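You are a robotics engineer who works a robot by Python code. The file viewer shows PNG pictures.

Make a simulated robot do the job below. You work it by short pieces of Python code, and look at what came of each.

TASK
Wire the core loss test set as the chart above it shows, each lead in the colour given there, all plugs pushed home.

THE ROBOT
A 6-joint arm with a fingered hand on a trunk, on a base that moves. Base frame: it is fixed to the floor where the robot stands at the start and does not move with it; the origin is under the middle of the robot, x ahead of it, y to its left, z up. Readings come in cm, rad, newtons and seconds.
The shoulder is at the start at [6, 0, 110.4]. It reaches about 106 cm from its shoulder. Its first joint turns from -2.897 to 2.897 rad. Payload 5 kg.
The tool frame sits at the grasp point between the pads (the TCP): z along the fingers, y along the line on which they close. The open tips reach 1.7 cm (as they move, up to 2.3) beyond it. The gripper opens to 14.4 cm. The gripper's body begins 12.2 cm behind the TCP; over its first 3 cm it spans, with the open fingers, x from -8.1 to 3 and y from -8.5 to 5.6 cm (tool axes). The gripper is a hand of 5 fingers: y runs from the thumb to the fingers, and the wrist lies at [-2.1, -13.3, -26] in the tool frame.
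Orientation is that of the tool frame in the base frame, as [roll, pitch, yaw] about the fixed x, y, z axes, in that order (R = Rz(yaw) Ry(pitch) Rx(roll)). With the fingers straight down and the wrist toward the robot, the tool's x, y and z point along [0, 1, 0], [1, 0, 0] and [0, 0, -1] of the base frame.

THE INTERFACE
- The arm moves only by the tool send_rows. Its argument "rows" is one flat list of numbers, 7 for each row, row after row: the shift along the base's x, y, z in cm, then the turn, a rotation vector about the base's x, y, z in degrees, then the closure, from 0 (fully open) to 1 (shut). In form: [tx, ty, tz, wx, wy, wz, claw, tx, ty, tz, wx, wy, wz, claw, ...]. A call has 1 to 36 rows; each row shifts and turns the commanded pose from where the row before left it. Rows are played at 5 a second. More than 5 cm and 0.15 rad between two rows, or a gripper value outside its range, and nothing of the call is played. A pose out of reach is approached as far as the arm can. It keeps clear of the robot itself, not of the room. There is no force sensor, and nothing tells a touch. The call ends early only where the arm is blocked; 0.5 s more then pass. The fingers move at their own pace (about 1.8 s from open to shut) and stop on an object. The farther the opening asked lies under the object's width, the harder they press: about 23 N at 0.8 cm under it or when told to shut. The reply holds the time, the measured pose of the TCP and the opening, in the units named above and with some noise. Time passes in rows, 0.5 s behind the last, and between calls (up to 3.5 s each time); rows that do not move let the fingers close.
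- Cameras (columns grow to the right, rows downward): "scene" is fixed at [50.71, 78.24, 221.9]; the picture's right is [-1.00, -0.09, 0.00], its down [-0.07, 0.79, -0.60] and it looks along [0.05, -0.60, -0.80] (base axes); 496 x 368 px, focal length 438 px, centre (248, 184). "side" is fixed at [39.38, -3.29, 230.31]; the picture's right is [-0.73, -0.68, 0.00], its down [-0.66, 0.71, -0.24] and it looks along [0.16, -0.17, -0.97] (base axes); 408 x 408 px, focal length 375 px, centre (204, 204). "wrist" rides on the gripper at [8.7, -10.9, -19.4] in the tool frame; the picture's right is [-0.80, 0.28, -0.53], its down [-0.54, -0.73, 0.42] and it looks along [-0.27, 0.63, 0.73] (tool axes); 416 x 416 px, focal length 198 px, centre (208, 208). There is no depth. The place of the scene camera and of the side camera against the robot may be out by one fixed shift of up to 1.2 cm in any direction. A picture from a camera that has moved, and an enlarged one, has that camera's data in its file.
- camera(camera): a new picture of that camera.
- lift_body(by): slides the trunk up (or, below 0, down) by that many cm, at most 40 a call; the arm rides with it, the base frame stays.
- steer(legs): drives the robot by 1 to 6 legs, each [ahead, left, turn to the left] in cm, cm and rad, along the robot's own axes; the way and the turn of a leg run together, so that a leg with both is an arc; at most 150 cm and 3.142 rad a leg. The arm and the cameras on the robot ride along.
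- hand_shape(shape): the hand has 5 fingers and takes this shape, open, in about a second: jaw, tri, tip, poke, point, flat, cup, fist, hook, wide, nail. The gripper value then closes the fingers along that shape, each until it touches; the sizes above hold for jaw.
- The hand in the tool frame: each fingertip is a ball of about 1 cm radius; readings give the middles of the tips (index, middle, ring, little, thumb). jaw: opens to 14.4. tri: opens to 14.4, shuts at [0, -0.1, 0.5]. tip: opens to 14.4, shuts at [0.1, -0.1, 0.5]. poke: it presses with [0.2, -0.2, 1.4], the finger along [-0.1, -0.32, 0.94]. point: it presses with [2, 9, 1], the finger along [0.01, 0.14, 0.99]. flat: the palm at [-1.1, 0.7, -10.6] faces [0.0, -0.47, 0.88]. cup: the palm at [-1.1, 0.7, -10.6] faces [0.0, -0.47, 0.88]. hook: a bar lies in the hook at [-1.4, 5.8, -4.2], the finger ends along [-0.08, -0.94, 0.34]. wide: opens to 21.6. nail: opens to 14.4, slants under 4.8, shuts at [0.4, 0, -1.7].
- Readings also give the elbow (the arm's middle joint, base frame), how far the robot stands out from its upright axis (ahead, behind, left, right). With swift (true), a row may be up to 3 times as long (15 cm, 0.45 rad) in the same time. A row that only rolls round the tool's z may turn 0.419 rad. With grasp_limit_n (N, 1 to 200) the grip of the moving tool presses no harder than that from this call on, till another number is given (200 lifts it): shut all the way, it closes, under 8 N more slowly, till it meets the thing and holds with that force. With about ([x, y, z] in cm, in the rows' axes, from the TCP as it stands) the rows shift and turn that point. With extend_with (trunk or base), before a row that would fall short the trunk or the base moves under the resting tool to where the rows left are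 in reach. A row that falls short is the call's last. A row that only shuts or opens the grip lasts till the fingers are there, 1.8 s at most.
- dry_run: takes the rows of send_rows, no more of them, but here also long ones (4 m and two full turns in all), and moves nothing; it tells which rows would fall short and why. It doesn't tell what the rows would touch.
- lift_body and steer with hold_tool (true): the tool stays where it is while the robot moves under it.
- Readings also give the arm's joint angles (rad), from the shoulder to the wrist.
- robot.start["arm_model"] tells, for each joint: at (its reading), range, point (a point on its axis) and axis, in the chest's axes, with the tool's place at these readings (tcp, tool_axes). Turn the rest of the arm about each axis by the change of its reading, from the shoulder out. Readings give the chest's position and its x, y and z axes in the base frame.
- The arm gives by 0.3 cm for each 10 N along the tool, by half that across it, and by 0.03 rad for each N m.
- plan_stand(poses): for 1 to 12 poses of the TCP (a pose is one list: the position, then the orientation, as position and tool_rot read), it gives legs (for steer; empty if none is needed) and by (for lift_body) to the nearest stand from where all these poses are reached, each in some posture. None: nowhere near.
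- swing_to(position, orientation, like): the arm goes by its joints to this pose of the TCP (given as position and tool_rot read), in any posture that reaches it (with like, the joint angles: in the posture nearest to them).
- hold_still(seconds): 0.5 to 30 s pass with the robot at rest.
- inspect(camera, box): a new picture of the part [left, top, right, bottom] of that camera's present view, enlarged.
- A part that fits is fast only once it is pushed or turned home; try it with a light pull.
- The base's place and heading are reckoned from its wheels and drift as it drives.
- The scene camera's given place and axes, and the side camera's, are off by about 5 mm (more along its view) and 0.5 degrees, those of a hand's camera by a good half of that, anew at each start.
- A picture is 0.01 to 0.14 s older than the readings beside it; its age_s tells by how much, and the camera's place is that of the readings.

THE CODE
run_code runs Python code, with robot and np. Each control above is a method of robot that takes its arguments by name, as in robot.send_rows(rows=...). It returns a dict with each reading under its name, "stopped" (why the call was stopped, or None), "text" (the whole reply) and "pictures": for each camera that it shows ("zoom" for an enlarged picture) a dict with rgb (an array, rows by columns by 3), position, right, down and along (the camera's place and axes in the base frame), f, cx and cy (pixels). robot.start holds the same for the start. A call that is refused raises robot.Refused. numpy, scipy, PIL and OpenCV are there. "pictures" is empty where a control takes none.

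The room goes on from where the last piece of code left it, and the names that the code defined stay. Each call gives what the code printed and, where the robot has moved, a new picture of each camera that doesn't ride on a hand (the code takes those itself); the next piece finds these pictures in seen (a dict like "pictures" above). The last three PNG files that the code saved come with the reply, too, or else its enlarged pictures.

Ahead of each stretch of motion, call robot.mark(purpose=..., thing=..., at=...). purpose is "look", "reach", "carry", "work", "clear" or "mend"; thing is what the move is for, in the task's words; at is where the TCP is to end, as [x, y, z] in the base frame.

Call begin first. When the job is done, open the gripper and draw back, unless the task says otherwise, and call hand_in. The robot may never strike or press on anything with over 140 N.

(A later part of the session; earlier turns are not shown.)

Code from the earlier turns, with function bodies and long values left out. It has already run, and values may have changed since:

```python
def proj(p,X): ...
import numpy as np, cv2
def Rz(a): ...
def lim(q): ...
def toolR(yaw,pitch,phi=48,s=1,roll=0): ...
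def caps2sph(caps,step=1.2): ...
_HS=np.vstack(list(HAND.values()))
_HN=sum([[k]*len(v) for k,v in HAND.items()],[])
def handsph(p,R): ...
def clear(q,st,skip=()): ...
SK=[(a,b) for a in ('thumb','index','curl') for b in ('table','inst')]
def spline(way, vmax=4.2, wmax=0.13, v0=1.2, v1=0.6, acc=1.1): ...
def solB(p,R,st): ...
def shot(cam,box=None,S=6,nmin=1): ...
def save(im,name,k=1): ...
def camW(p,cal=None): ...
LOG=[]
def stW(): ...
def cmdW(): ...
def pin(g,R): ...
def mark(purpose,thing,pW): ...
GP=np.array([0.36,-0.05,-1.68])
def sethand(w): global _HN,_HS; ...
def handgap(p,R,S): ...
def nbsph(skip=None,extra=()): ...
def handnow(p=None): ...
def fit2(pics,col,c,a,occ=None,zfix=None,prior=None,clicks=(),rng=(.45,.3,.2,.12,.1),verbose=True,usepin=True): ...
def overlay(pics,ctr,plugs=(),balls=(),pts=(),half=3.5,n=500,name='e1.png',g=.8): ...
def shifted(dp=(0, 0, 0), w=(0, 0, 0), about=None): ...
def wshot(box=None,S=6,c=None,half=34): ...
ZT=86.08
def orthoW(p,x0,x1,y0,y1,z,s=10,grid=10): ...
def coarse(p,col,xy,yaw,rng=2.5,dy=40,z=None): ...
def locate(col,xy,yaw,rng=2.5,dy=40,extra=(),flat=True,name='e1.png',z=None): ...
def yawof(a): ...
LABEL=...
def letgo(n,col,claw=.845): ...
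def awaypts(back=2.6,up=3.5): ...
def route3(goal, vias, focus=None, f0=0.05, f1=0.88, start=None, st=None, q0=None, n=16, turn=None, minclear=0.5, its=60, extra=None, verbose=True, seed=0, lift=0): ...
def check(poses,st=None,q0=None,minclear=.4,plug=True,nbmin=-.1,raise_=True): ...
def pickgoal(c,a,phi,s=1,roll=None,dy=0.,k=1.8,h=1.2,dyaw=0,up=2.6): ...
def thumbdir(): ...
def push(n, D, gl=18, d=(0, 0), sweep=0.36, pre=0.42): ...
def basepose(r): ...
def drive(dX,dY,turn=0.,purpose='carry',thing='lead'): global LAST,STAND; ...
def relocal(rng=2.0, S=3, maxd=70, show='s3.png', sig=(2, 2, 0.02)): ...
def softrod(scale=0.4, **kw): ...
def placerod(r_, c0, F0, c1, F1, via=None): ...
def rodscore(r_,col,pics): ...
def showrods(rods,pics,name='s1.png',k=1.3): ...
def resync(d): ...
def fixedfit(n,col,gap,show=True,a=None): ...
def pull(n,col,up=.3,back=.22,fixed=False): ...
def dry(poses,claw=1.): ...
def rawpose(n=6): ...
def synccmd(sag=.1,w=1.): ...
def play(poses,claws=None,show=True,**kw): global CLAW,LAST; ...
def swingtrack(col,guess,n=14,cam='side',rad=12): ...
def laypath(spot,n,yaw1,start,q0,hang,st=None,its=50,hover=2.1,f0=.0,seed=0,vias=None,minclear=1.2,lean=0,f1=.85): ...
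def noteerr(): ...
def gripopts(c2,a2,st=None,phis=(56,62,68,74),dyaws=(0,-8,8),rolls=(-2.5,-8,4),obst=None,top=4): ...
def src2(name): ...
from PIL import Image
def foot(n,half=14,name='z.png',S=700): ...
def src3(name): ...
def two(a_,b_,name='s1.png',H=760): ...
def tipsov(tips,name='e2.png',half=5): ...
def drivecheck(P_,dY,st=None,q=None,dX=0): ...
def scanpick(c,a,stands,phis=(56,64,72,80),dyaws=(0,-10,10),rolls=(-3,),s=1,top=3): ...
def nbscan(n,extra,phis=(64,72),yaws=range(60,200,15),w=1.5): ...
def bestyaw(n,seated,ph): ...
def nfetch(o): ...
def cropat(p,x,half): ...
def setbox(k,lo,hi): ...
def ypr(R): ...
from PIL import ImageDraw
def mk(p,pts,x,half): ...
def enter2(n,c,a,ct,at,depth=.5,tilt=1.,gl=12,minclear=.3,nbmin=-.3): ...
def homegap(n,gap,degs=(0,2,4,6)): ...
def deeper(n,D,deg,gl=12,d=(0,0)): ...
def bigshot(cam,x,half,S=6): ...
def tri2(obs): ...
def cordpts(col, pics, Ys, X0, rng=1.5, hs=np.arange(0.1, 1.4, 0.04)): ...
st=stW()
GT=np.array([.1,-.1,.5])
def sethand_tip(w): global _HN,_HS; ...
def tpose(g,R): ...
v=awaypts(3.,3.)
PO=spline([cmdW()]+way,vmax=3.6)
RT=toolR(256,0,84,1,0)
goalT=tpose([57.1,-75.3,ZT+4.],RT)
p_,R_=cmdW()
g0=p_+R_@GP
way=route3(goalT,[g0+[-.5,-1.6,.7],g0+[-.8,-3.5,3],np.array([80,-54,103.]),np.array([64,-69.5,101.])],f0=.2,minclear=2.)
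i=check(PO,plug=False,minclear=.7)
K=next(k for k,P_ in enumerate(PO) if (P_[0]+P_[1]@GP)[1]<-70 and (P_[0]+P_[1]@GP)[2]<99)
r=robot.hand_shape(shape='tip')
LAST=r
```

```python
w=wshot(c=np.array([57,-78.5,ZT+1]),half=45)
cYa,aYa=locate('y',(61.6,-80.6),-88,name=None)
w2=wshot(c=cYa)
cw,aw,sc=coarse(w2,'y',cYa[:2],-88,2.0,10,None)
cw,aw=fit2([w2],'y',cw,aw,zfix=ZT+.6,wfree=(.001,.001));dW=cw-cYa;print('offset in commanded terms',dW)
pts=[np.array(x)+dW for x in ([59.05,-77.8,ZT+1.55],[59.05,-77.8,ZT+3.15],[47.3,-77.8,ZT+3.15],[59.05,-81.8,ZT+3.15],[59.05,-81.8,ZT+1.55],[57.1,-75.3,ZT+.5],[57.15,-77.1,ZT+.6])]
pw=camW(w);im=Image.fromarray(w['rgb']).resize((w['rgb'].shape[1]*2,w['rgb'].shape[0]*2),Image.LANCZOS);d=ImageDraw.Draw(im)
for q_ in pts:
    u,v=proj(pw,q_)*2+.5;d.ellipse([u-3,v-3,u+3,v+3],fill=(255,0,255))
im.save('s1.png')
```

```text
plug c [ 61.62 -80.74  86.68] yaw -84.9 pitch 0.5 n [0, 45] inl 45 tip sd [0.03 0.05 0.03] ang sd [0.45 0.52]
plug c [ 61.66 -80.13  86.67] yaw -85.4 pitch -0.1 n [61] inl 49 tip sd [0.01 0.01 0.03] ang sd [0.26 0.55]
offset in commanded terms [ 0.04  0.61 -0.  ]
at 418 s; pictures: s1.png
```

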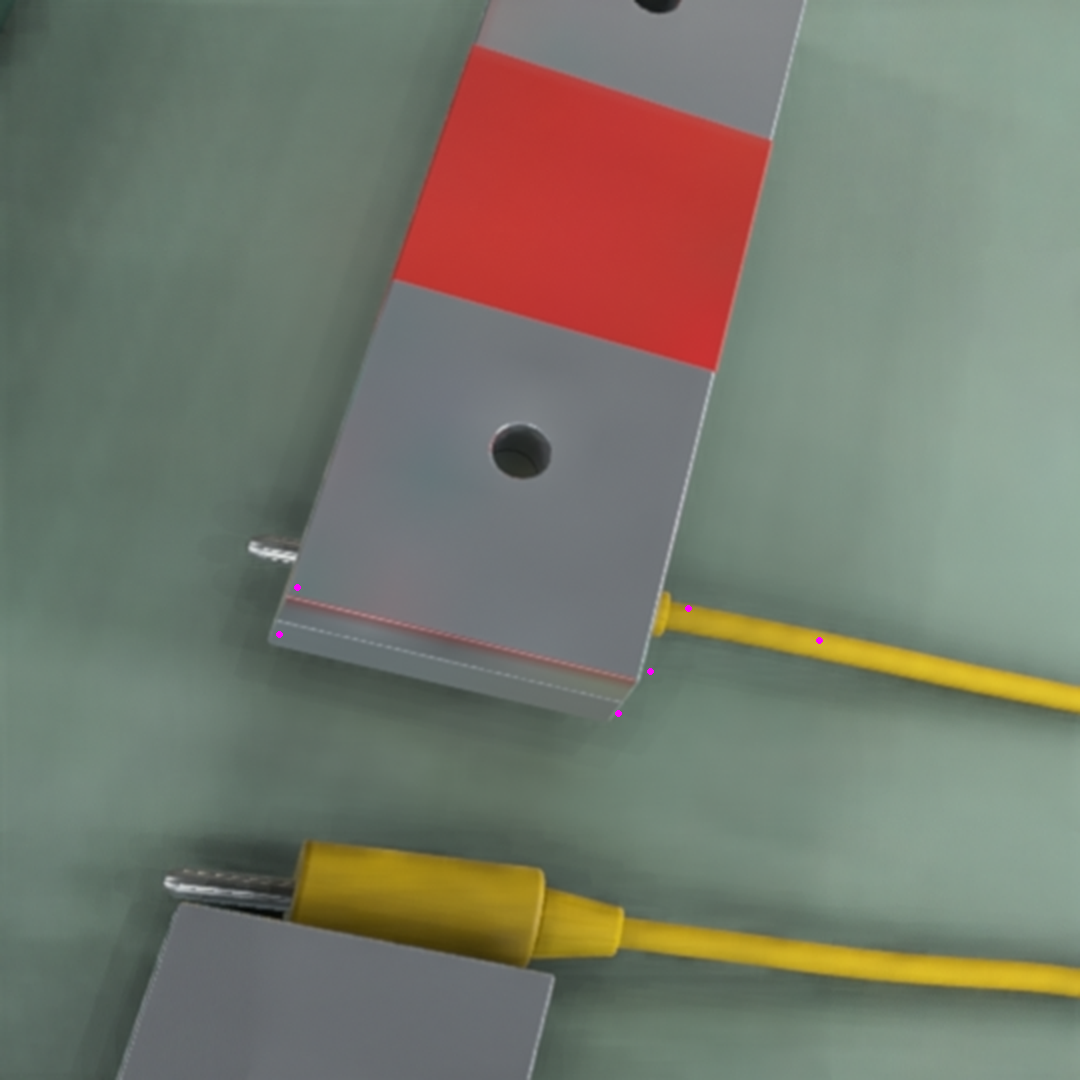

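```python
gT=np.array([57.2,-74.9,ZT+.95]);P3=tpose(gT+[0,0,2.6],RT)
PO=spline([cmdW(),tpose(gT+[.6,.5,5.2],RT),P3],vmax=1.5,v0=.8,v1=.5);sethand_tip(4.);i=check(PO,plug=False);print(len(PO))
mark('reach','yellow lead, cord behind the plug under the core strips',tpose(gT,RT)[0]);play(PO+[PO[-1]]*max(0,9-len(PO)),.89,grasp_limit_n=20)
print(LAST['fingertips'],LAST['gripper_width'])
t,Rr=cmdW();ft=np.array(LAST['fingertips']);tips=[t+Rr@ft[0]-dW,t+Rr@ft[4]-dW];print(tips)
tipsov(tips)
w=wshot(c=gT,half=34);pw=camW(w);im=Image.fromarray(w['rgb']).resize((w['rgb'].shape[1]*2,w['rgb'].shape[0]*2),Image.LANCZOS);d=ImageDraw.Draw(im)
for q_ in [np.r_[gT[:2],ZT+h] for h in (.2,.5)]+[t+Rr@ft[0],t+Rr@ft[4]]:
    u,v=proj(pw,q_)*2+.5;d.ellipse([u-3,v-3,u+3,v+3],fill=(255,0,255))
im.save('s1.png')
```

```text
n 6 lim 0.16 man 10.3 jump 0.04 clear 1.3 thumb-redA@5 seated 35.5 plug 9.0
6
t 420.6 pinch [ 57.02 -74.47  91.86] err [-0.12  0.45  0.03] [0.02 0.15 0.19] w 2.39 tips [0.11, 1.37, 0.39] [0.01, -2.43, 0.25] q [ 0.5   0.65  1.72 -2.7  -1.7   0.61] z 116.78
[[0.11, 1.37, 0.39], [-1.3, -0.67, -6.83], [-3.61, -0.91, -7.84], [-5.23, -1.08, -8.89], [0.01, -2.43, 0.25]] 2.39
[array([ 55.73, -75.15,  89.75]), array([ 59.45, -75.96,  89.87])]
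at 421 s; pictures: scene, side, e2.png, s1.png
```

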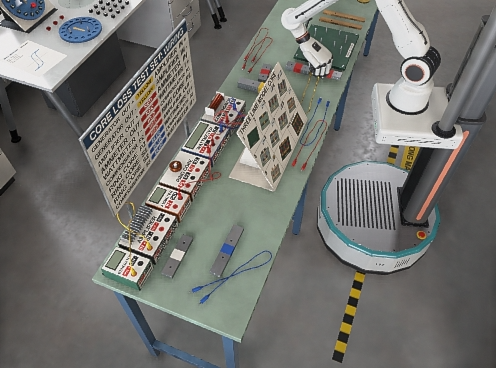

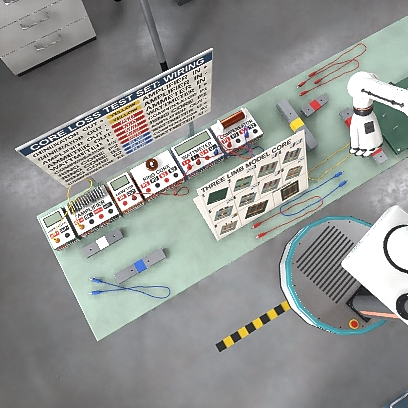

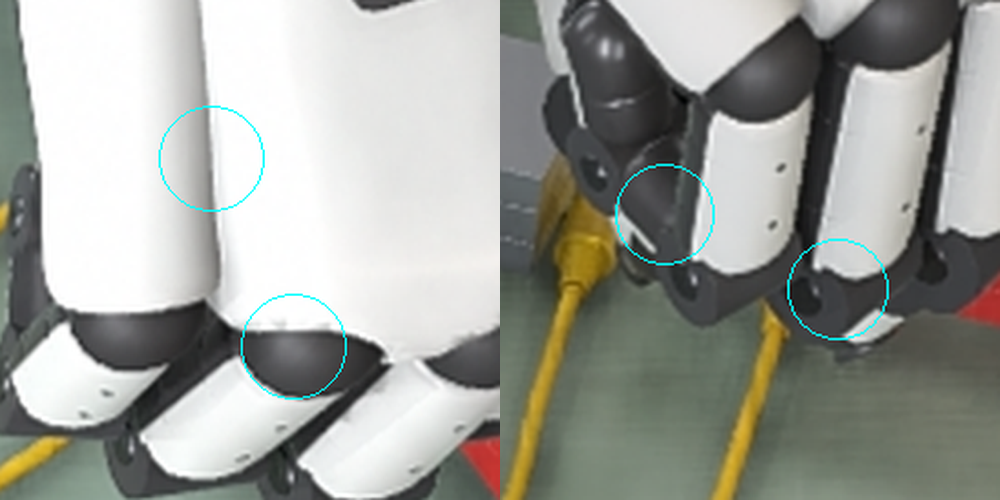

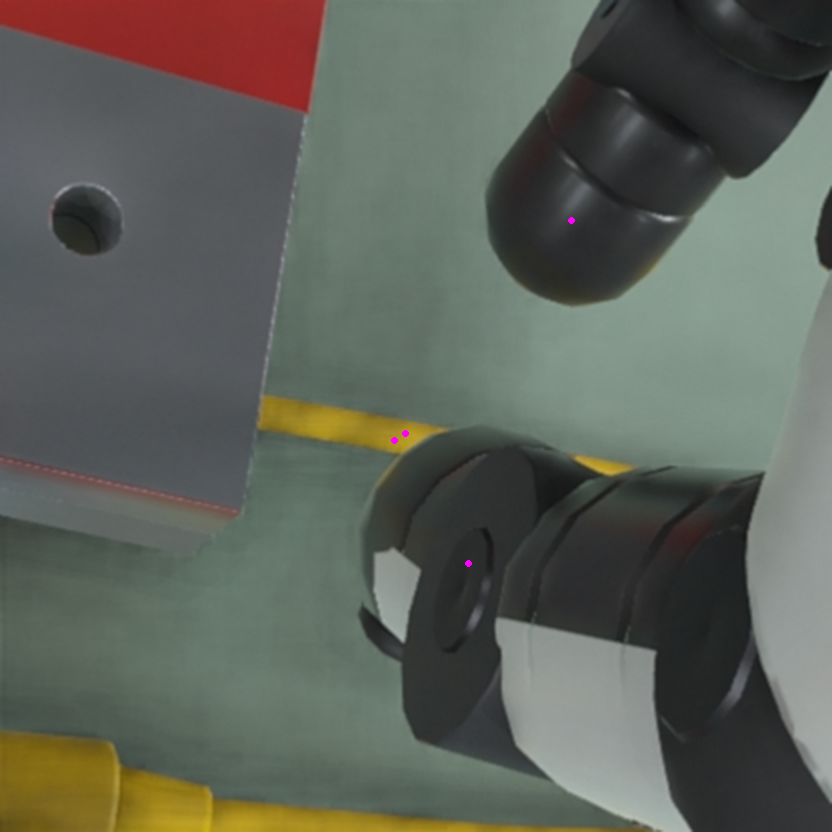

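```python
gT[2]=ZT+.9;PO=[tpose(gT+[0,0,z],RT) for z in (1.9,1.1,.5,.15,0)];sethand_tip(1.8);check(PO,plug=False,minclear=.3)
play(PO,.89,grasp_limit_n=20,show=True)
mark('work','yellow lead, out from under the core strips',PO[-1][0]);play([cmdW()],1.0,grasp_limit_n=8)
w=wshot(c=gT,half=34);Image.fromarray(w['rgb']).resize((800,800),Image.LANCZOS).save('s1.png')
Image.fromarray(cropat(bigshot('scene',gT,7,14),gT,6.5)).resize((700,700),Image.LANCZOS).save('s2.png')
```

```text
n 5 lim 0.13 man 10.9 jump 0.02 clear 1.1 thumb-redB@4 seated 36.0 plug 9.0
t 421.9 pinch [ 57.05 -74.43  89.43] err [-0.1   0.49  0.25] [0.02 0.15 0.19] w 1.64 tips [0.13, 1.7, 0.5] [0.05, -1.87, 0.41] q [ 0.5   0.7   1.72 -2.72 -1.65  0.59] z 116.8
t 422.6 pinch [ 56.97 -74.39  89.41] err [-0.19  0.52  0.23] [-0.08  0.47  0.15] w 0.17 tips [0.02, 1.36, 0.73] [0.03, -1.25, 0.42] q [ 0.5   0.7   1.71 -2.72 -1.66  0.59] z 116.73
at 423 s; pictures: scene, side, s1.png, s2.png
```

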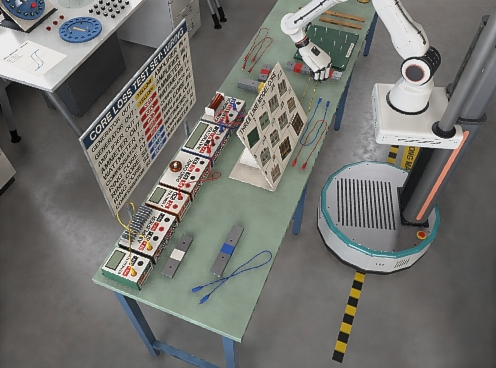

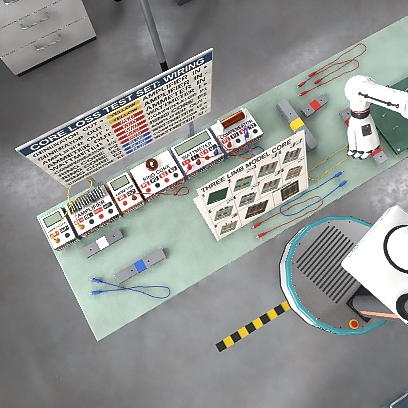

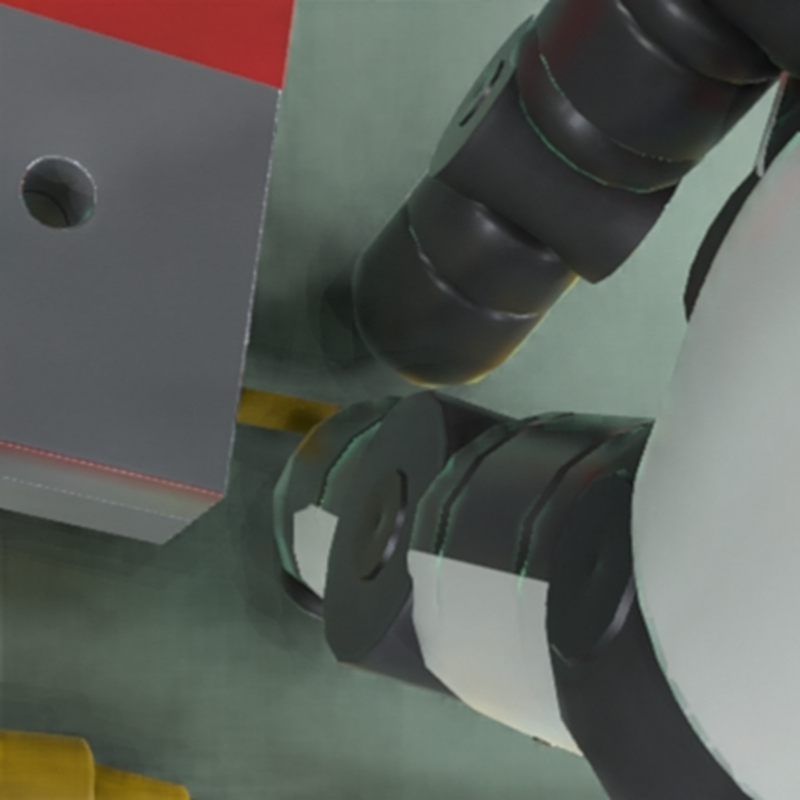

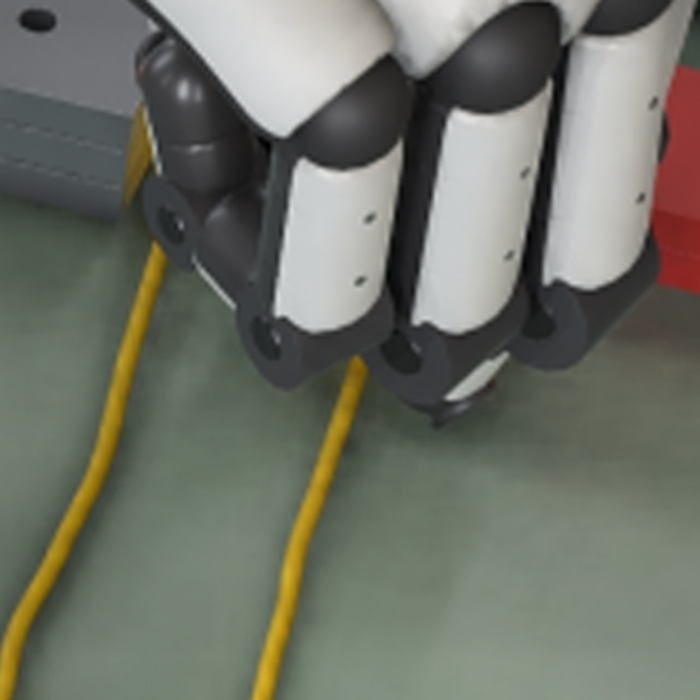

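```python
w=wshot(c=gT,half=34);Image.fromarray(w['rgb']).resize((800,800),Image.LANCZOS).save('s1.png')
r=robot.camera(camera='wrist');print({k:r[k] for k in r if k in('fingertips','gripper_width','position')})
```

```text
{}
at 423 s; pictures: s1.png
```

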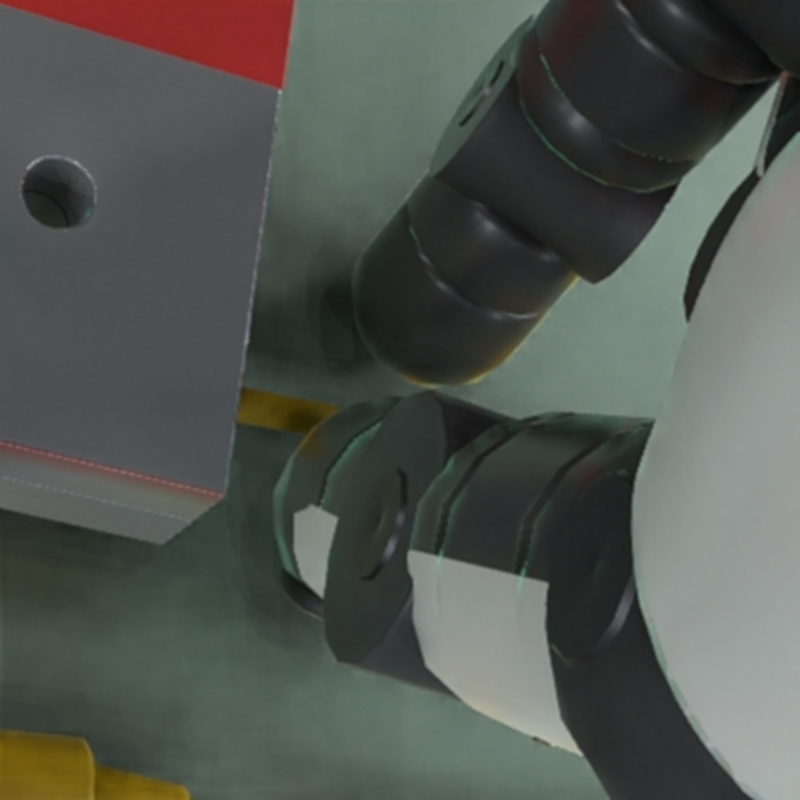

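```python
play([shifted([0,0,.12]),shifted([0,0,.2]),shifted([0,0,.2]),shifted([0,0,.2])],1.0,grasp_limit_n=14)
w=wshot(c=gT,half=34);Image.fromarray(w['rgb']).resize((800,800),Image.LANCZOS).save('s1.png')
```

```text
t 423.9 pinch [ 57.07 -74.47  89.35] err [-0.07  0.44 -0.03] [-0.02 -0.03  0.2 ] w 0.02 tips [0.57, 0.38, 0.65] [0.15, -0.74, 0.44] q [ 0.5   0.69  1.72 -2.72 -1.65  0.59] z 116.72
at 424 s; pictures: scene, side, s1.png
```

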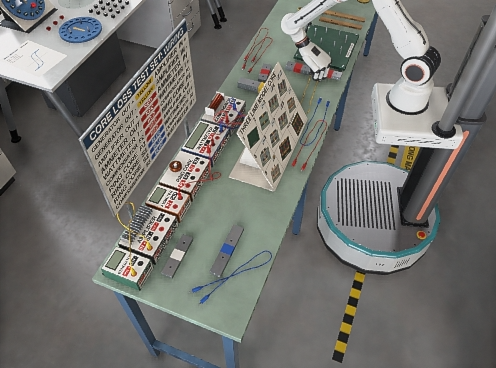

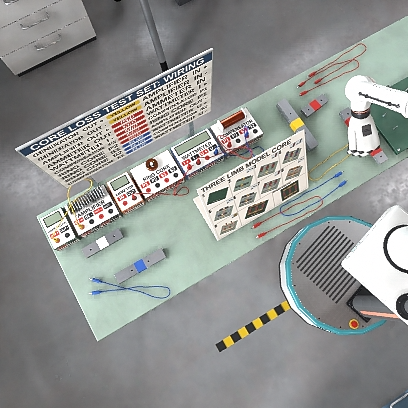

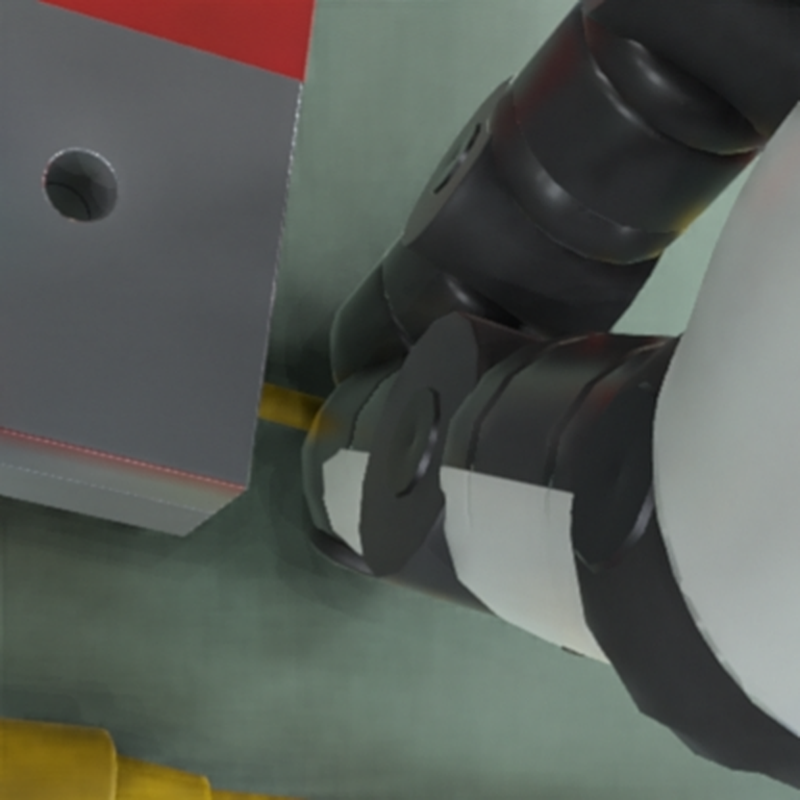

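```python
PO=[shifted([0,y,0]) for y in (.3,.8,1.3,1.6)]
mark('work','yellow lead, out from under the core strips',PO[-1][0]+[0,6,0]);play(PO,1.0,grasp_limit_n=14)
w=wshot(c=gT+[0,-2,0],half=45);Image.fromarray(w['rgb']).resize((800,800),Image.LANCZOS).save('s1.png')
Image.fromarray(cropat(bigshot('scene',gT+[0,8,0],16,14),gT+[0,8,0],15)).resize((700,700),Image.LANCZOS).save('s2.png')
```

```text
t 425.4 pinch [ 56.97 -72.83  89.53] err [-0.17  0.48  0.15] [-0.25  0.03  0.2 ] w 0.02 tips [0.34, 0.37, 0.57] [-0.03, -0.84, 0.51] q [ 0.47  0.68  1.74 -2.71 -1.64  0.6 ] z 116.73
at 425 s; pictures: scene, side, s1.png, s2.png
```

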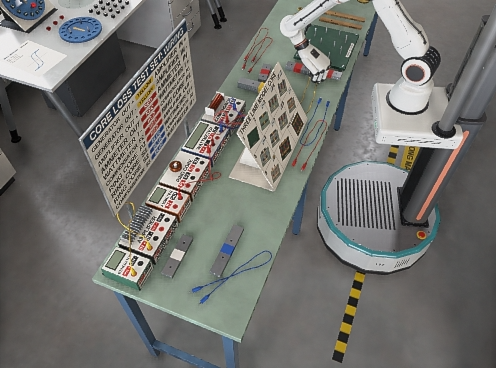

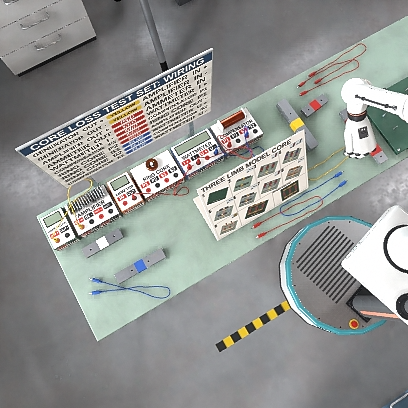

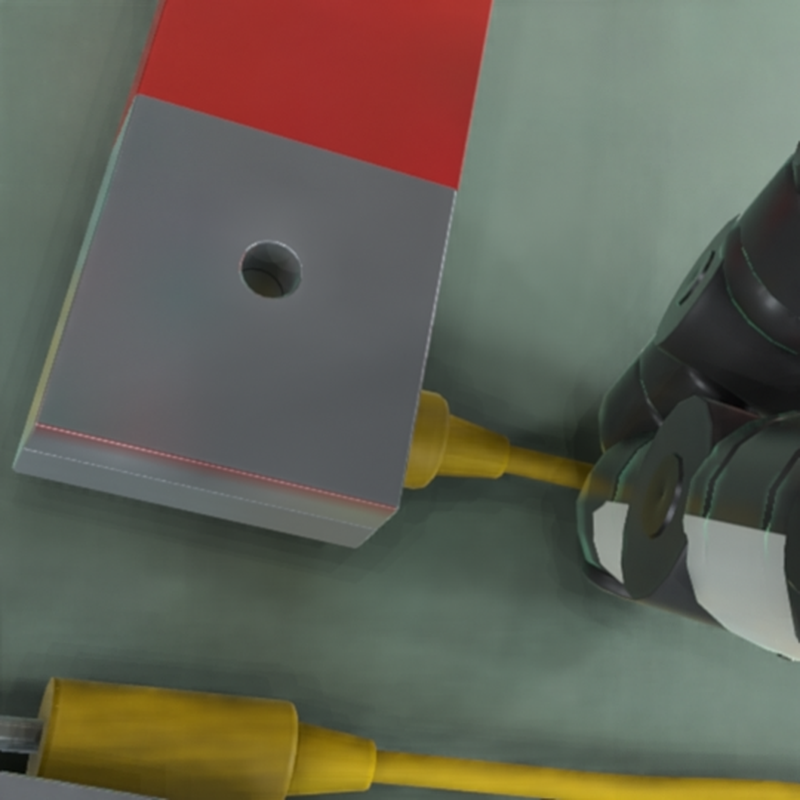

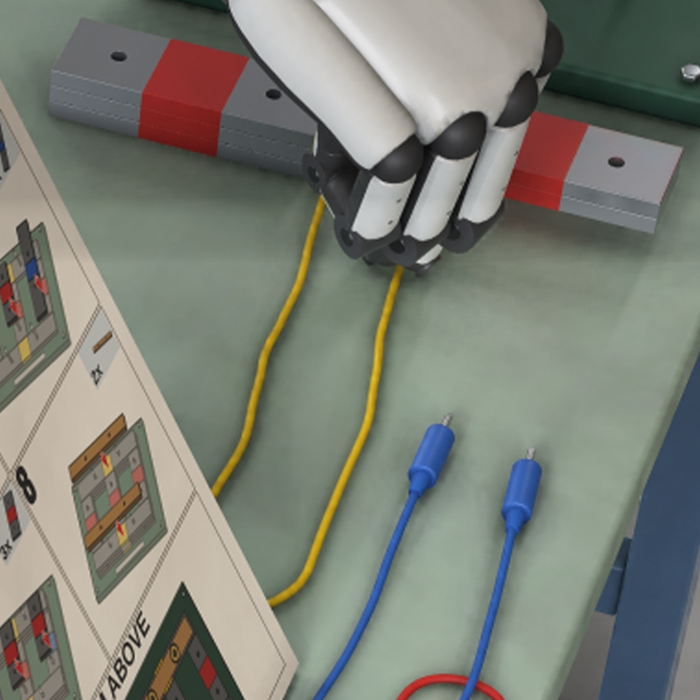

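```python
sethand(2.2)
for c_,yw in (([56.5,-72.7],260),([56.2,-71.5],255),([56.5,-71.5],265)):
    a_=np.array([np.cos(np.radians(yw)),np.sin(np.radians(yw)),0]);scanpick(np.r_[c_,ZT+.6],a_,[stW()],phis=(60,66,72),dyaws=(0,-8),rolls=(-2.5,),top=3)
```

```text
[ 10.9  -61.87   0.28 116.73]
    (0.54, 72, -8, -2.5, 4.3, 'thumb-redB', 0.14, 11, [0.4, 0.8, 1.7, -2.7, -1.7, 0.9])
    (0.41, 66, -8, -2.5, 4.4, 'thumb-redB', 0.1, 11, [0.3, 0.8, 1.6, -2.8, -1.7, 1.0])
    (0.32, 60, -8, -2.5, 4.5, 'palm-table', 0.08, 10, [0.3, 0.9, 1.6, -2.8, -1.8, 1.1])
[ 10.9  -61.87   0.28 116.73]
    (0.79, 72, -8, -2.5, 5.0, 'thumb-redB', 0.2, 11, [0.4, 0.8, 1.7, -2.7, -1.7, 1.0])
    (0.68, 66, -8, -2.5, 5.1, 'thumb-redB', 0.17, 10, [0.3, 0.8, 1.6, -2.7, -1.8, 1.1])
    (0.61, 60, -8, -2.5, 4.5, 'palm-table', 0.15, 10, [0.3, 0.9, 1.6, -2.7, -1.8, 1.2])
[ 10.9  -61.87   0.28 116.73]
    (0.38, 72, -8, -2.5, 6.0, 'thumb-redB', 0.1, 11, [0.3, 0.8, 1.7, -2.8, -1.7, 0.9])
    (0.24, 66, -8, -2.5, 5.5, 'palm-table', 0.06, 11, [0.3, 0.8, 1.7, -2.8, -1.7, 1.0])
    (0.14, 60, -8, -2.5, 4.5, 'palm-table', 0.03, 11, [0.2, 0.9, 1.6, -2.8, -1.8, 1.1])
at 425 s; pictures: none, as the robot has not moved
```

```python
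pc,Rc=cmdW();g0=pc+Rc@GT
W_=[tpose(g0+[-.5,2.6,0],Rc),tpose(g0+[-.7,5.2,0],Rz(np.radians(-9))@Rc),tpose(g0+[.2,7.6,0],Rz(np.radians(-20))@Rc)]
PO=spline([cmdW()]+W_,vmax=1.1,v0=.5,v1=.4);sethand_tip(.2);check(PO,plug=False)
mark('work','yellow lead, out from under the core strips',PO[-1][0]);play(PO,1.0,grasp_limit_n=14)
gT2=g0+[.2,7.6,0]
w=wshot(c=gT2+[-1,-4,0],half=55);Image.fromarray(w['rgb']).resize((800,800),Image.LANCZOS).save('s1.png')
Image.fromarray(cropat(bigshot('scene',gT+[0,8,0],16,14),gT+[0,8,0],15)).resize((700,700),Image.LANCZOS).save('s2.png')
```

```text
n 8 lim 0.16 man 11.0 jump 0.05 clear 3.6 thumb-redA@0 seated 28.8 plug 9.0
t 427.5 pinch [ 57.46 -65.13  89.45] err [0.11 0.56 0.07] [-0.12  0.47 -0.17] w 0.02 tips [0.14, 0.56, 0.61] [-0.11, -0.77, 0.44] q [ 0.42  0.68  1.74 -2.47 -1.62  0.87] z 116.89
at 428 s; pictures: scene, side, s1.png, s2.png
```

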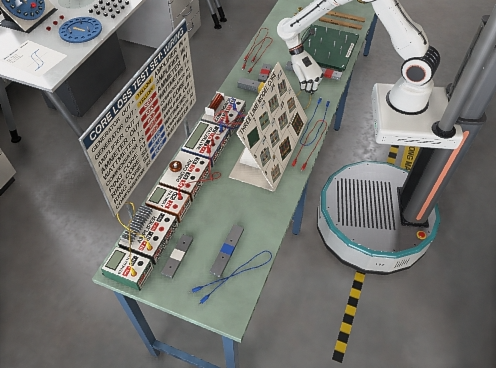

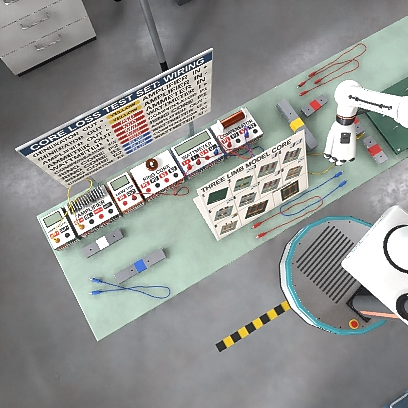

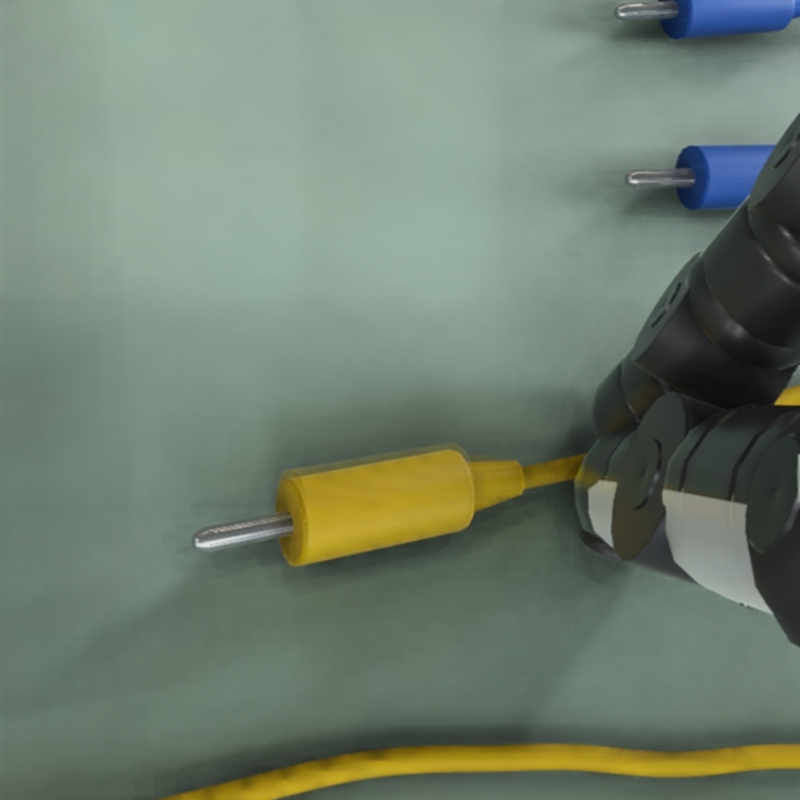

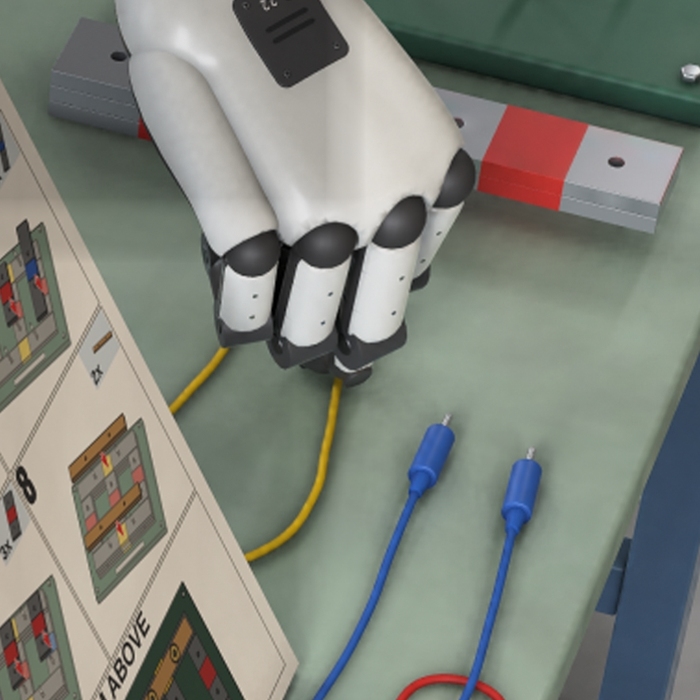

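```python
w2=wshot(c=gT2+[-1,-5,-.3]);cw,aw,sc=coarse(w2,'y',(gT2+[-1,-5.7,0])[:2],260,2.5,25,None)
cw,aw=fit2([w2],'y',cw,aw,zfix=ZT+.6,wfree=(.001,.001));print(cw,yawof(aw))
goal,g,R=pickgoal(cw,aw,64,1,-2.5,0.,1.85,1.19,-7,up=7.);sethand(14.4);q=solB(*goal,stW());print(lim(q),clear(q,stW(),()))
pc,Rc=cmdW();PO=[(pc+[0,0,.1],Rc),(pc+[0,0,.15],Rc),(pc+[0,0,.3],Rc)]+spline([(pc+[0,0,.3],Rc),(pc+[0,-.3,2.6],Rc),goal],vmax=2.,v0=.8)
sethand_tip(1.8);check(PO,plug=False)
mark('reach','yellow lead, first plug',pin(g,R)[0]);play(PO,.88,grasp_limit_n=20)
r=robot.hand_shape(shape='nail');LAST=r;LOG.append(r);CLAW=0.;print(r['stopped'],r['fingertips'],r['gripper_width']);sethand(14.4)
w2=wshot(c=cw);cw,aw,sc=coarse(w2,'y',cw[:2],yawof(aw),2.,25,None)
cw,aw=fit2([w2],'y',cw,aw,zfix=ZT+.6,wfree=(.001,.001));overlay([w2],cw-1.3*aw,[(cw,aw)],half=6,n=600,name='e1.png')
```

```text
plug c [ 57.85 -71.52  86.67] yaw -86.5 pitch -0.6 n [78] inl 62 tip sd [0.01 0.01 0.03] ang sd [0.23 0.53]
[ 57.85 -71.52  86.67] -86.49876868182709
0.017589745625986808 (np.float64(4.545339153104267), 'fore', 'card')
n 11 lim 0.02 man 10.8 jump 0.08 clear 4.5 fore-card@10 seated 27.1 plug 9.0
Traceback (most recent call last):
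  File "code283", line 5, in <module>
    sethand_tip(1.8);check(PO,plug=False)
                     ~~~~~^^^^^^^^^^^^^^^
RuntimeError: not safe: n 11 lim 0.02 man 10.8 jump 0.08 clear 4.5 fore-card@10 seated 27.1 plug 9.0
at 428 s; pictures: 1876_zoom.png
```

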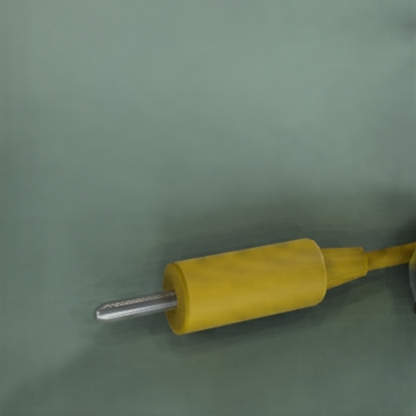

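```python
PO=spline([cmdW(),shifted([1.,.7,0]),shifted([2.0,1.6,0])],vmax=.8,v0=.5,v1=.4);sethand_tip(.2);check(PO,plug=False)
mark('work','yellow lead, out from under the core strips',PO[-1][0]);play(PO,1.0,grasp_limit_n=14)
w2=wshot(c=cw+[0,2.5,0],half=45);cw,aw,sc=coarse(w2,'y',(cw+[0,1.4,0])[:2],258,2.5,25,None)
cw,aw=fit2([w2],'y',cw,aw,zfix=ZT+.6,wfree=(.001,.001));overlay([w2],cw-1.3*aw,[(cw,aw)],half=6,n=600,name='e1.png')
sethand(2.2);scanpick(cw,aw,[stW()],phis=(60,66,72),dyaws=(0,-5,-8),rolls=(-2.5,),top=6)
```

```text
n 4 lim 0.39 man 10.8 jump 0.02 clear 4.8 thumb-yel@3 seated 26.3 plug 9.0
t 429.2 pinch [ 59.22 -63.57  89.47] err [-0.13  0.52  0.09] [0.01 0.45 0.05] w 0.02 tips [0.31, 0.27, 0.53] [-0.05, -0.9, 0.56] q [ 0.39  0.72  1.68 -2.44 -1.65  0.91] z 116.89
plug c [ 59.58 -69.93  86.67] yaw -89.8 pitch -0.6 n [76] inl 63 tip sd [0.01 0.01 0.03] ang sd [0.25 0.54]
[ 10.9  -62.01   0.28 116.89]
    (0.37, 72, -8, -2.5, 4.3, 'thumb-yel', 0.09, 10, [0.3, 0.8, 1.6, -2.8, -1.7, 0.9])
    (0.24, 72, -5, -2.5, 4.0, 'thumb-yel', 0.06, 10, [0.3, 0.8, 1.6, -2.8, -1.7, 0.8])
    (0.23, 66, -8, -2.5, 3.8, 'thumb-yel', 0.06, 10, [0.2, 0.9, 1.6, -2.8, -1.8, 1.0])
    (0.11, 60, -8, -2.5, 1.9, 'fore-card', 0.03, 10, [0.2, 0.9, 1.6, -2.8, -1.8, 1.1])
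    (0.08, 66, -5, -2.5, 3.0, 'fore-card', 0.02, 10, [0.2, 0.9, 1.6, -2.8, -1.7, 0.9])
    (0.01, 72, 0, -2.5, 3.6, 'thumb-yel', 0.0, 11, [0.2, 0.8, 1.7, -2.9, -1.7, 0.8])
at 429 s; pictures: scene, side, e1.png
```

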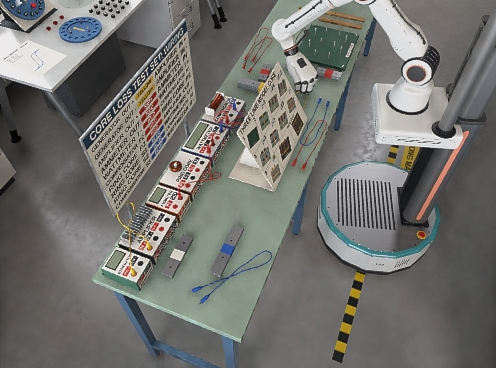

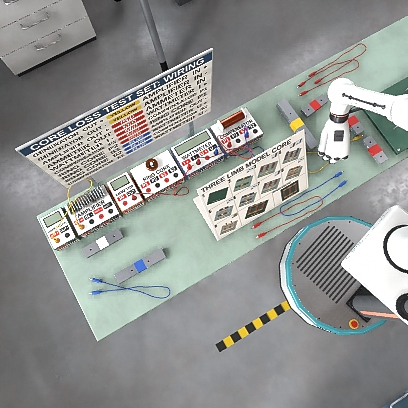

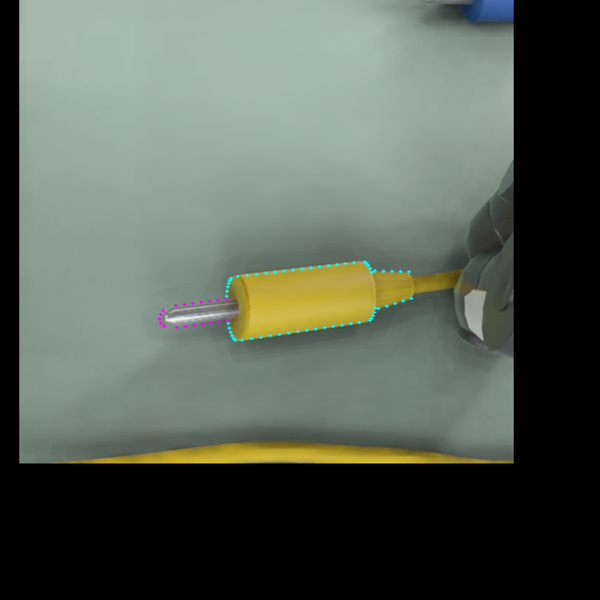

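```python
goal,g,R=pickgoal(cw,aw,68,1,-2.5,0.,1.85,1.19,-12,up=6.5);sethand(14.4);q=solB(*goal,stW());print(lim(q),clear(q,stW(),()))
pc,Rc=cmdW();PO=[(pc+[0,0,.1],Rc),(pc+[0,0,.15],Rc),(pc+[0,0,.3],Rc)]+spline([(pc+[0,0,.3],Rc),(pc+[0,-.3,2.6],Rc),goal],vmax=2.,v0=.8)
sethand_tip(1.8);check(PO,plug=False)
mark('reach','yellow lead, first plug',pin(g,R)[0]);play(PO,.88,grasp_limit_n=20)
r=robot.hand_shape(shape='nail');LAST=r;LOG.append(r);CLAW=0.;print(r['stopped'],r['fingertips'],r['gripper_width']);sethand(14.4)
w2=wshot(c=cw,half=45);cw,aw,sc=coarse(w2,'y',cw[:2],yawof(aw),2.,25,None)
cw,aw=fit2([w2],'y',cw,aw,zfix=ZT+.6,wfree=(.001,.001));overlay([w2],cw-1.3*aw,[(cw,aw)],half=6,n=600,name='e1.png')
```

```text
0.17925237535859262 (np.float64(6.418044566688484), 'thumb', 'table')
n 10 lim 0.18 man 10.1 jump 0.07 clear 4.7 thumb-yel@0 seated 25.9 plug 9.0
t 431.6 pinch [ 59.38 -67.4   93.74] err [-0.2   0.67 -0.02] [-0.09  0.26 -0.11] w 1.72 tips [-0.01, 1.84, 0.57] [0.04, -2.04, 0.36] q [ 0.26  0.74  1.6  -2.67 -1.92  1.03] z 116.89
None [[0.01, 8.13, 0.47], [-1.17, -0.46, -6.69], [-3.52, -1.01, -7.9], [-5.15, -1.2, -8.74], [0.04, -8.18, 0.26]] 14.05
plug c [ 59.88 -69.63  86.67] yaw -67.8 pitch -0.4 n [71] inl 65 tip sd [0.02 0.01 0.03] ang sd [0.28 0.54]
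at 432 s; pictures: scene, side, e1.png
```

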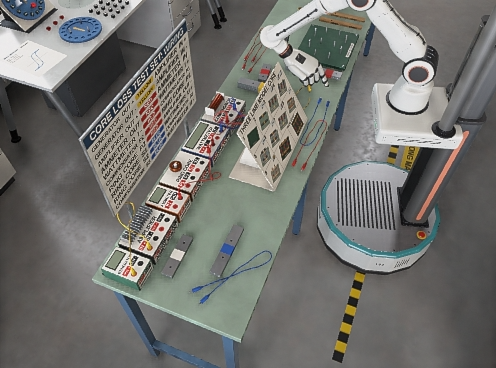

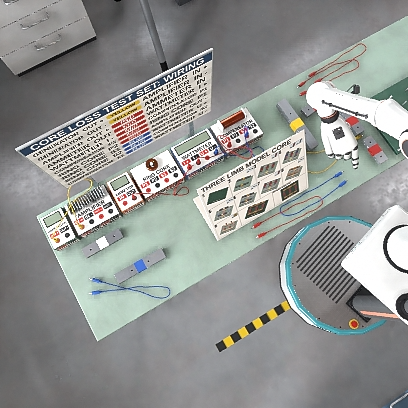

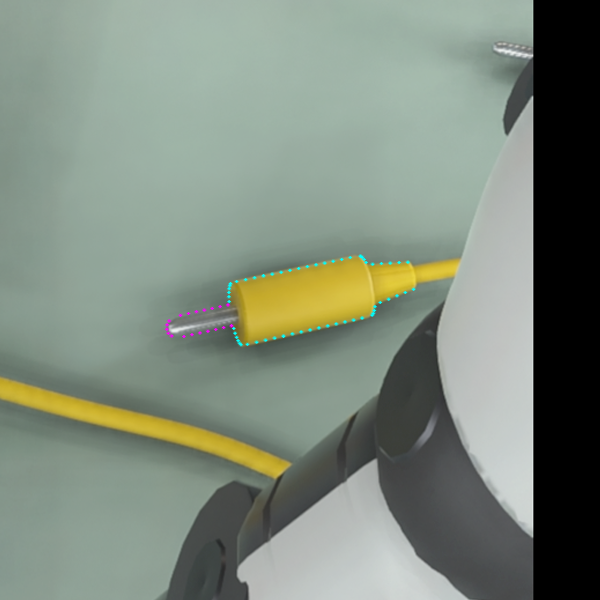

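```python
w3=wshot(box=[60,130,300,370],S=3);sS=12*3
im=orthoW(w3,50,70,-80,-58,ZT+.3,sS).copy()
f=lambda X:(int((-58-X[1])*sS),int((70-X[0])*sS))
for x in range(50,71,2):cv2.line(im,f((x,-58)),f((x,-80)),(90,90,90),1);cv2.putText(im,str(x),f((x,-58.1)),0,.45,(255,0,255),1)
for y in range(-80,-57,2):cv2.line(im,f((50,y)),f((70,y)),(90,90,90),1);cv2.putText(im,str(y),f((69.5,y)),0,.45,(255,0,255),1)
sethand(2.7);goal,g,R=pickgoal(cw,aw,70,1,-2.5,0.,1.85,1.19,-31);P_=pin(g,R);q=solB(*P_,stW());print(g,lim(q),clear(q,stW(),SK))
for s_ in handsph(*P_):
    if s_[2]-s_[3]<ZT+1.2:cv2.circle(im,f(s_),int(s_[3]*sS),(0,255,255),1)
save(im,'s1.png')
```

```text
[ 59.19 -67.92  87.26] 0.08946372923647505 (np.float64(4.151825303643714), 'thumb', 'yel')
at 432 s; pictures: s1.png
```

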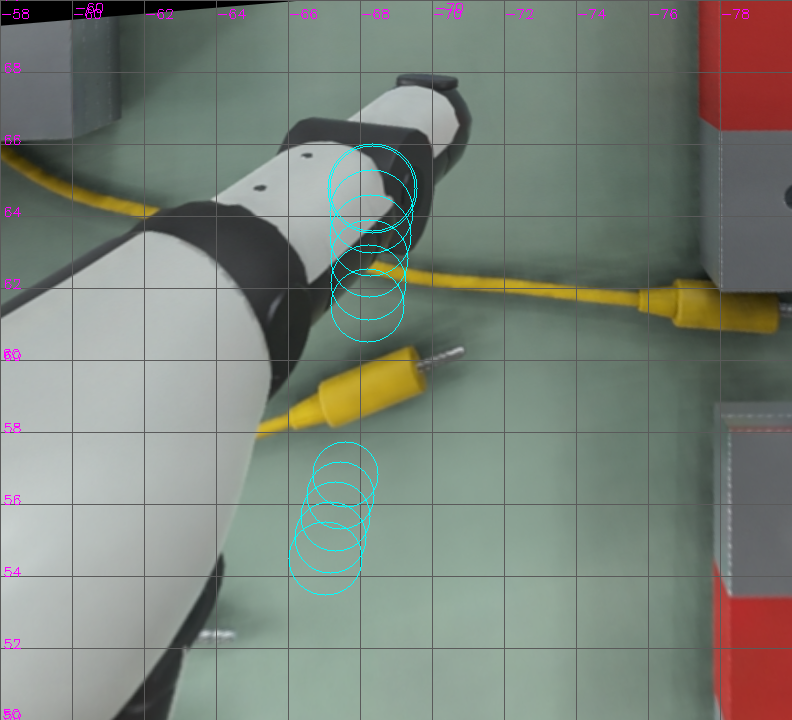

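```python
goal,g,R=pickgoal(cw,aw,70,1,-2.5,0.,1.9,1.24,-31)
PO=spline([cmdW(),pin(g+[0,0,3],R)],vmax=.6,v0=.5,v1=.4);PO+=[PO[-1]]*max(0,8-len(PO))
sethand(2.5);check(PO,plug=False)
mark('reach','yellow lead, first plug',pin(g,R)[0]);play(PO,.825,grasp_limit_n=20)
cw,aw=fit2([wshot(c=cw)],'y',cw,aw,zfix=ZT+.6,wfree=(.001,.001),occ=handnow())
goal,g,R=pickgoal(cw,aw,70,1,-2.5,0.,1.9,1.24,261-yawof(aw)%360);print(g,LAST['fingertips'][0],LAST['fingertips'][4])
w2=wshot(c=cw,half=45);overlay([w2],cw-1.3*aw,[(cw,aw)],half=5,n=500,name='e1.png')
```

```text
n 8 lim 0.12 man 10.2 jump 0.02 clear 5.7 thumb-yel@5 seated 25.1 plug 9.0
t 434.5 pinch [ 59.06 -67.42  90.31] err [-0.11  0.44 -0.  ] [-0.28  0.16 -0.37] w 2.99 tips [0.36, 2.36, -1.6] [0.14, -2.43, -1.68] q [ 0.25  0.77  1.63 -2.74 -1.8   0.93] z 116.89
plug c [ 59.83 -69.49  86.68] yaw -68.1 pitch -0.2 n [47] inl 38 tip sd [0.02 0.01 0.03] ang sd [0.38 0.54]
[ 59.12 -67.73  87.32] [0.36, 2.36, -1.6] [0.14, -2.43, -1.68]
at 434 s; pictures: scene, side, e1.png
```

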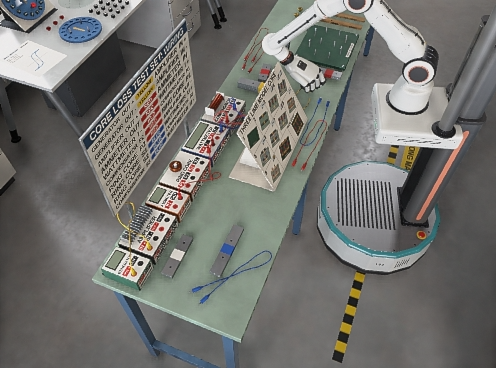

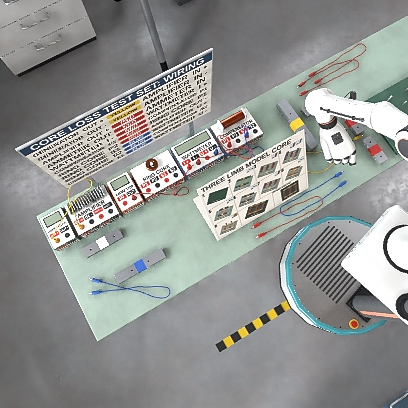

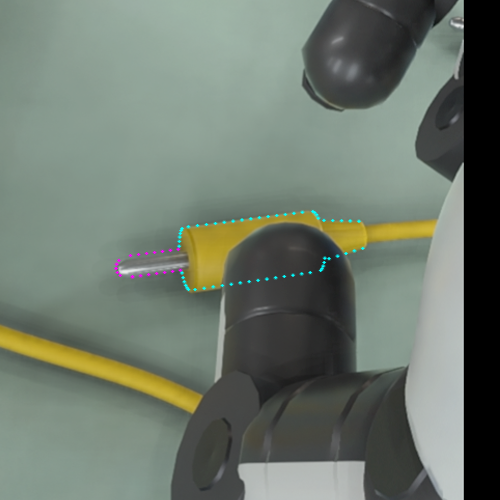

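```python
gg=g+[0,0,.1]
PO=spline([cmdW(),pin(gg+[0,0,1.],R),pin(gg+[-.1,0,.1],R)],vmax=1.4,v0=.8,v1=.4)+[pin(gg+np.array([-1,-.12,0])*u,R) for u in (.5,1.1,1.8,2.3,2.5)]
sethand(2.5);check(PO,plug=False);play(PO,.825)
w2=wshot(c=cw+[-2,0,0],half=45);c4,a4,sc=coarse(w2,'y',(cw+[-1.9,-.4,0])[:2],275,1.5,25,None)
c4,a4=fit2([w2],'y',c4,a4,zfix=ZT+.6,wfree=(.001,.001),occ=handnow());overlay([w2],c4-1.3*a4,[(c4,a4)],half=5,n=600,name='e1.png')
pc,Rc=cmdW();print('pinch point in hand',Rc.T@(c4-1.85*a4-pc),'axis',Rc.T@a4)
```

```text
n 8 lim 0.06 man 10.4 jump 0.03 clear 4.2 thumb-yel@2 seated 24.4 plug 9.0
t 436.6 pinch [ 56.38 -67.32  87.5 ] err [-0.25  0.69  0.08] [-0.28  0.16 -0.14] w 2.5 tips [0.34, 2.3, -1.56] [0.22, -2.44, -1.85] q [ 0.25  0.78  1.72 -2.79 -1.68  0.89] z 116.89
plug c [ 57.74 -70.42  86.68] yaw -78.0 pitch -0.1 n [58] inl 46 tip sd [0.02 0.01 0.03] ang sd [0.39 0.55]
pinch point in hand [ 0.55 -0.9  -0.85] axis [ 0.88 -0.36  0.3 ]
at 437 s; pictures: scene, side, e1.png
```

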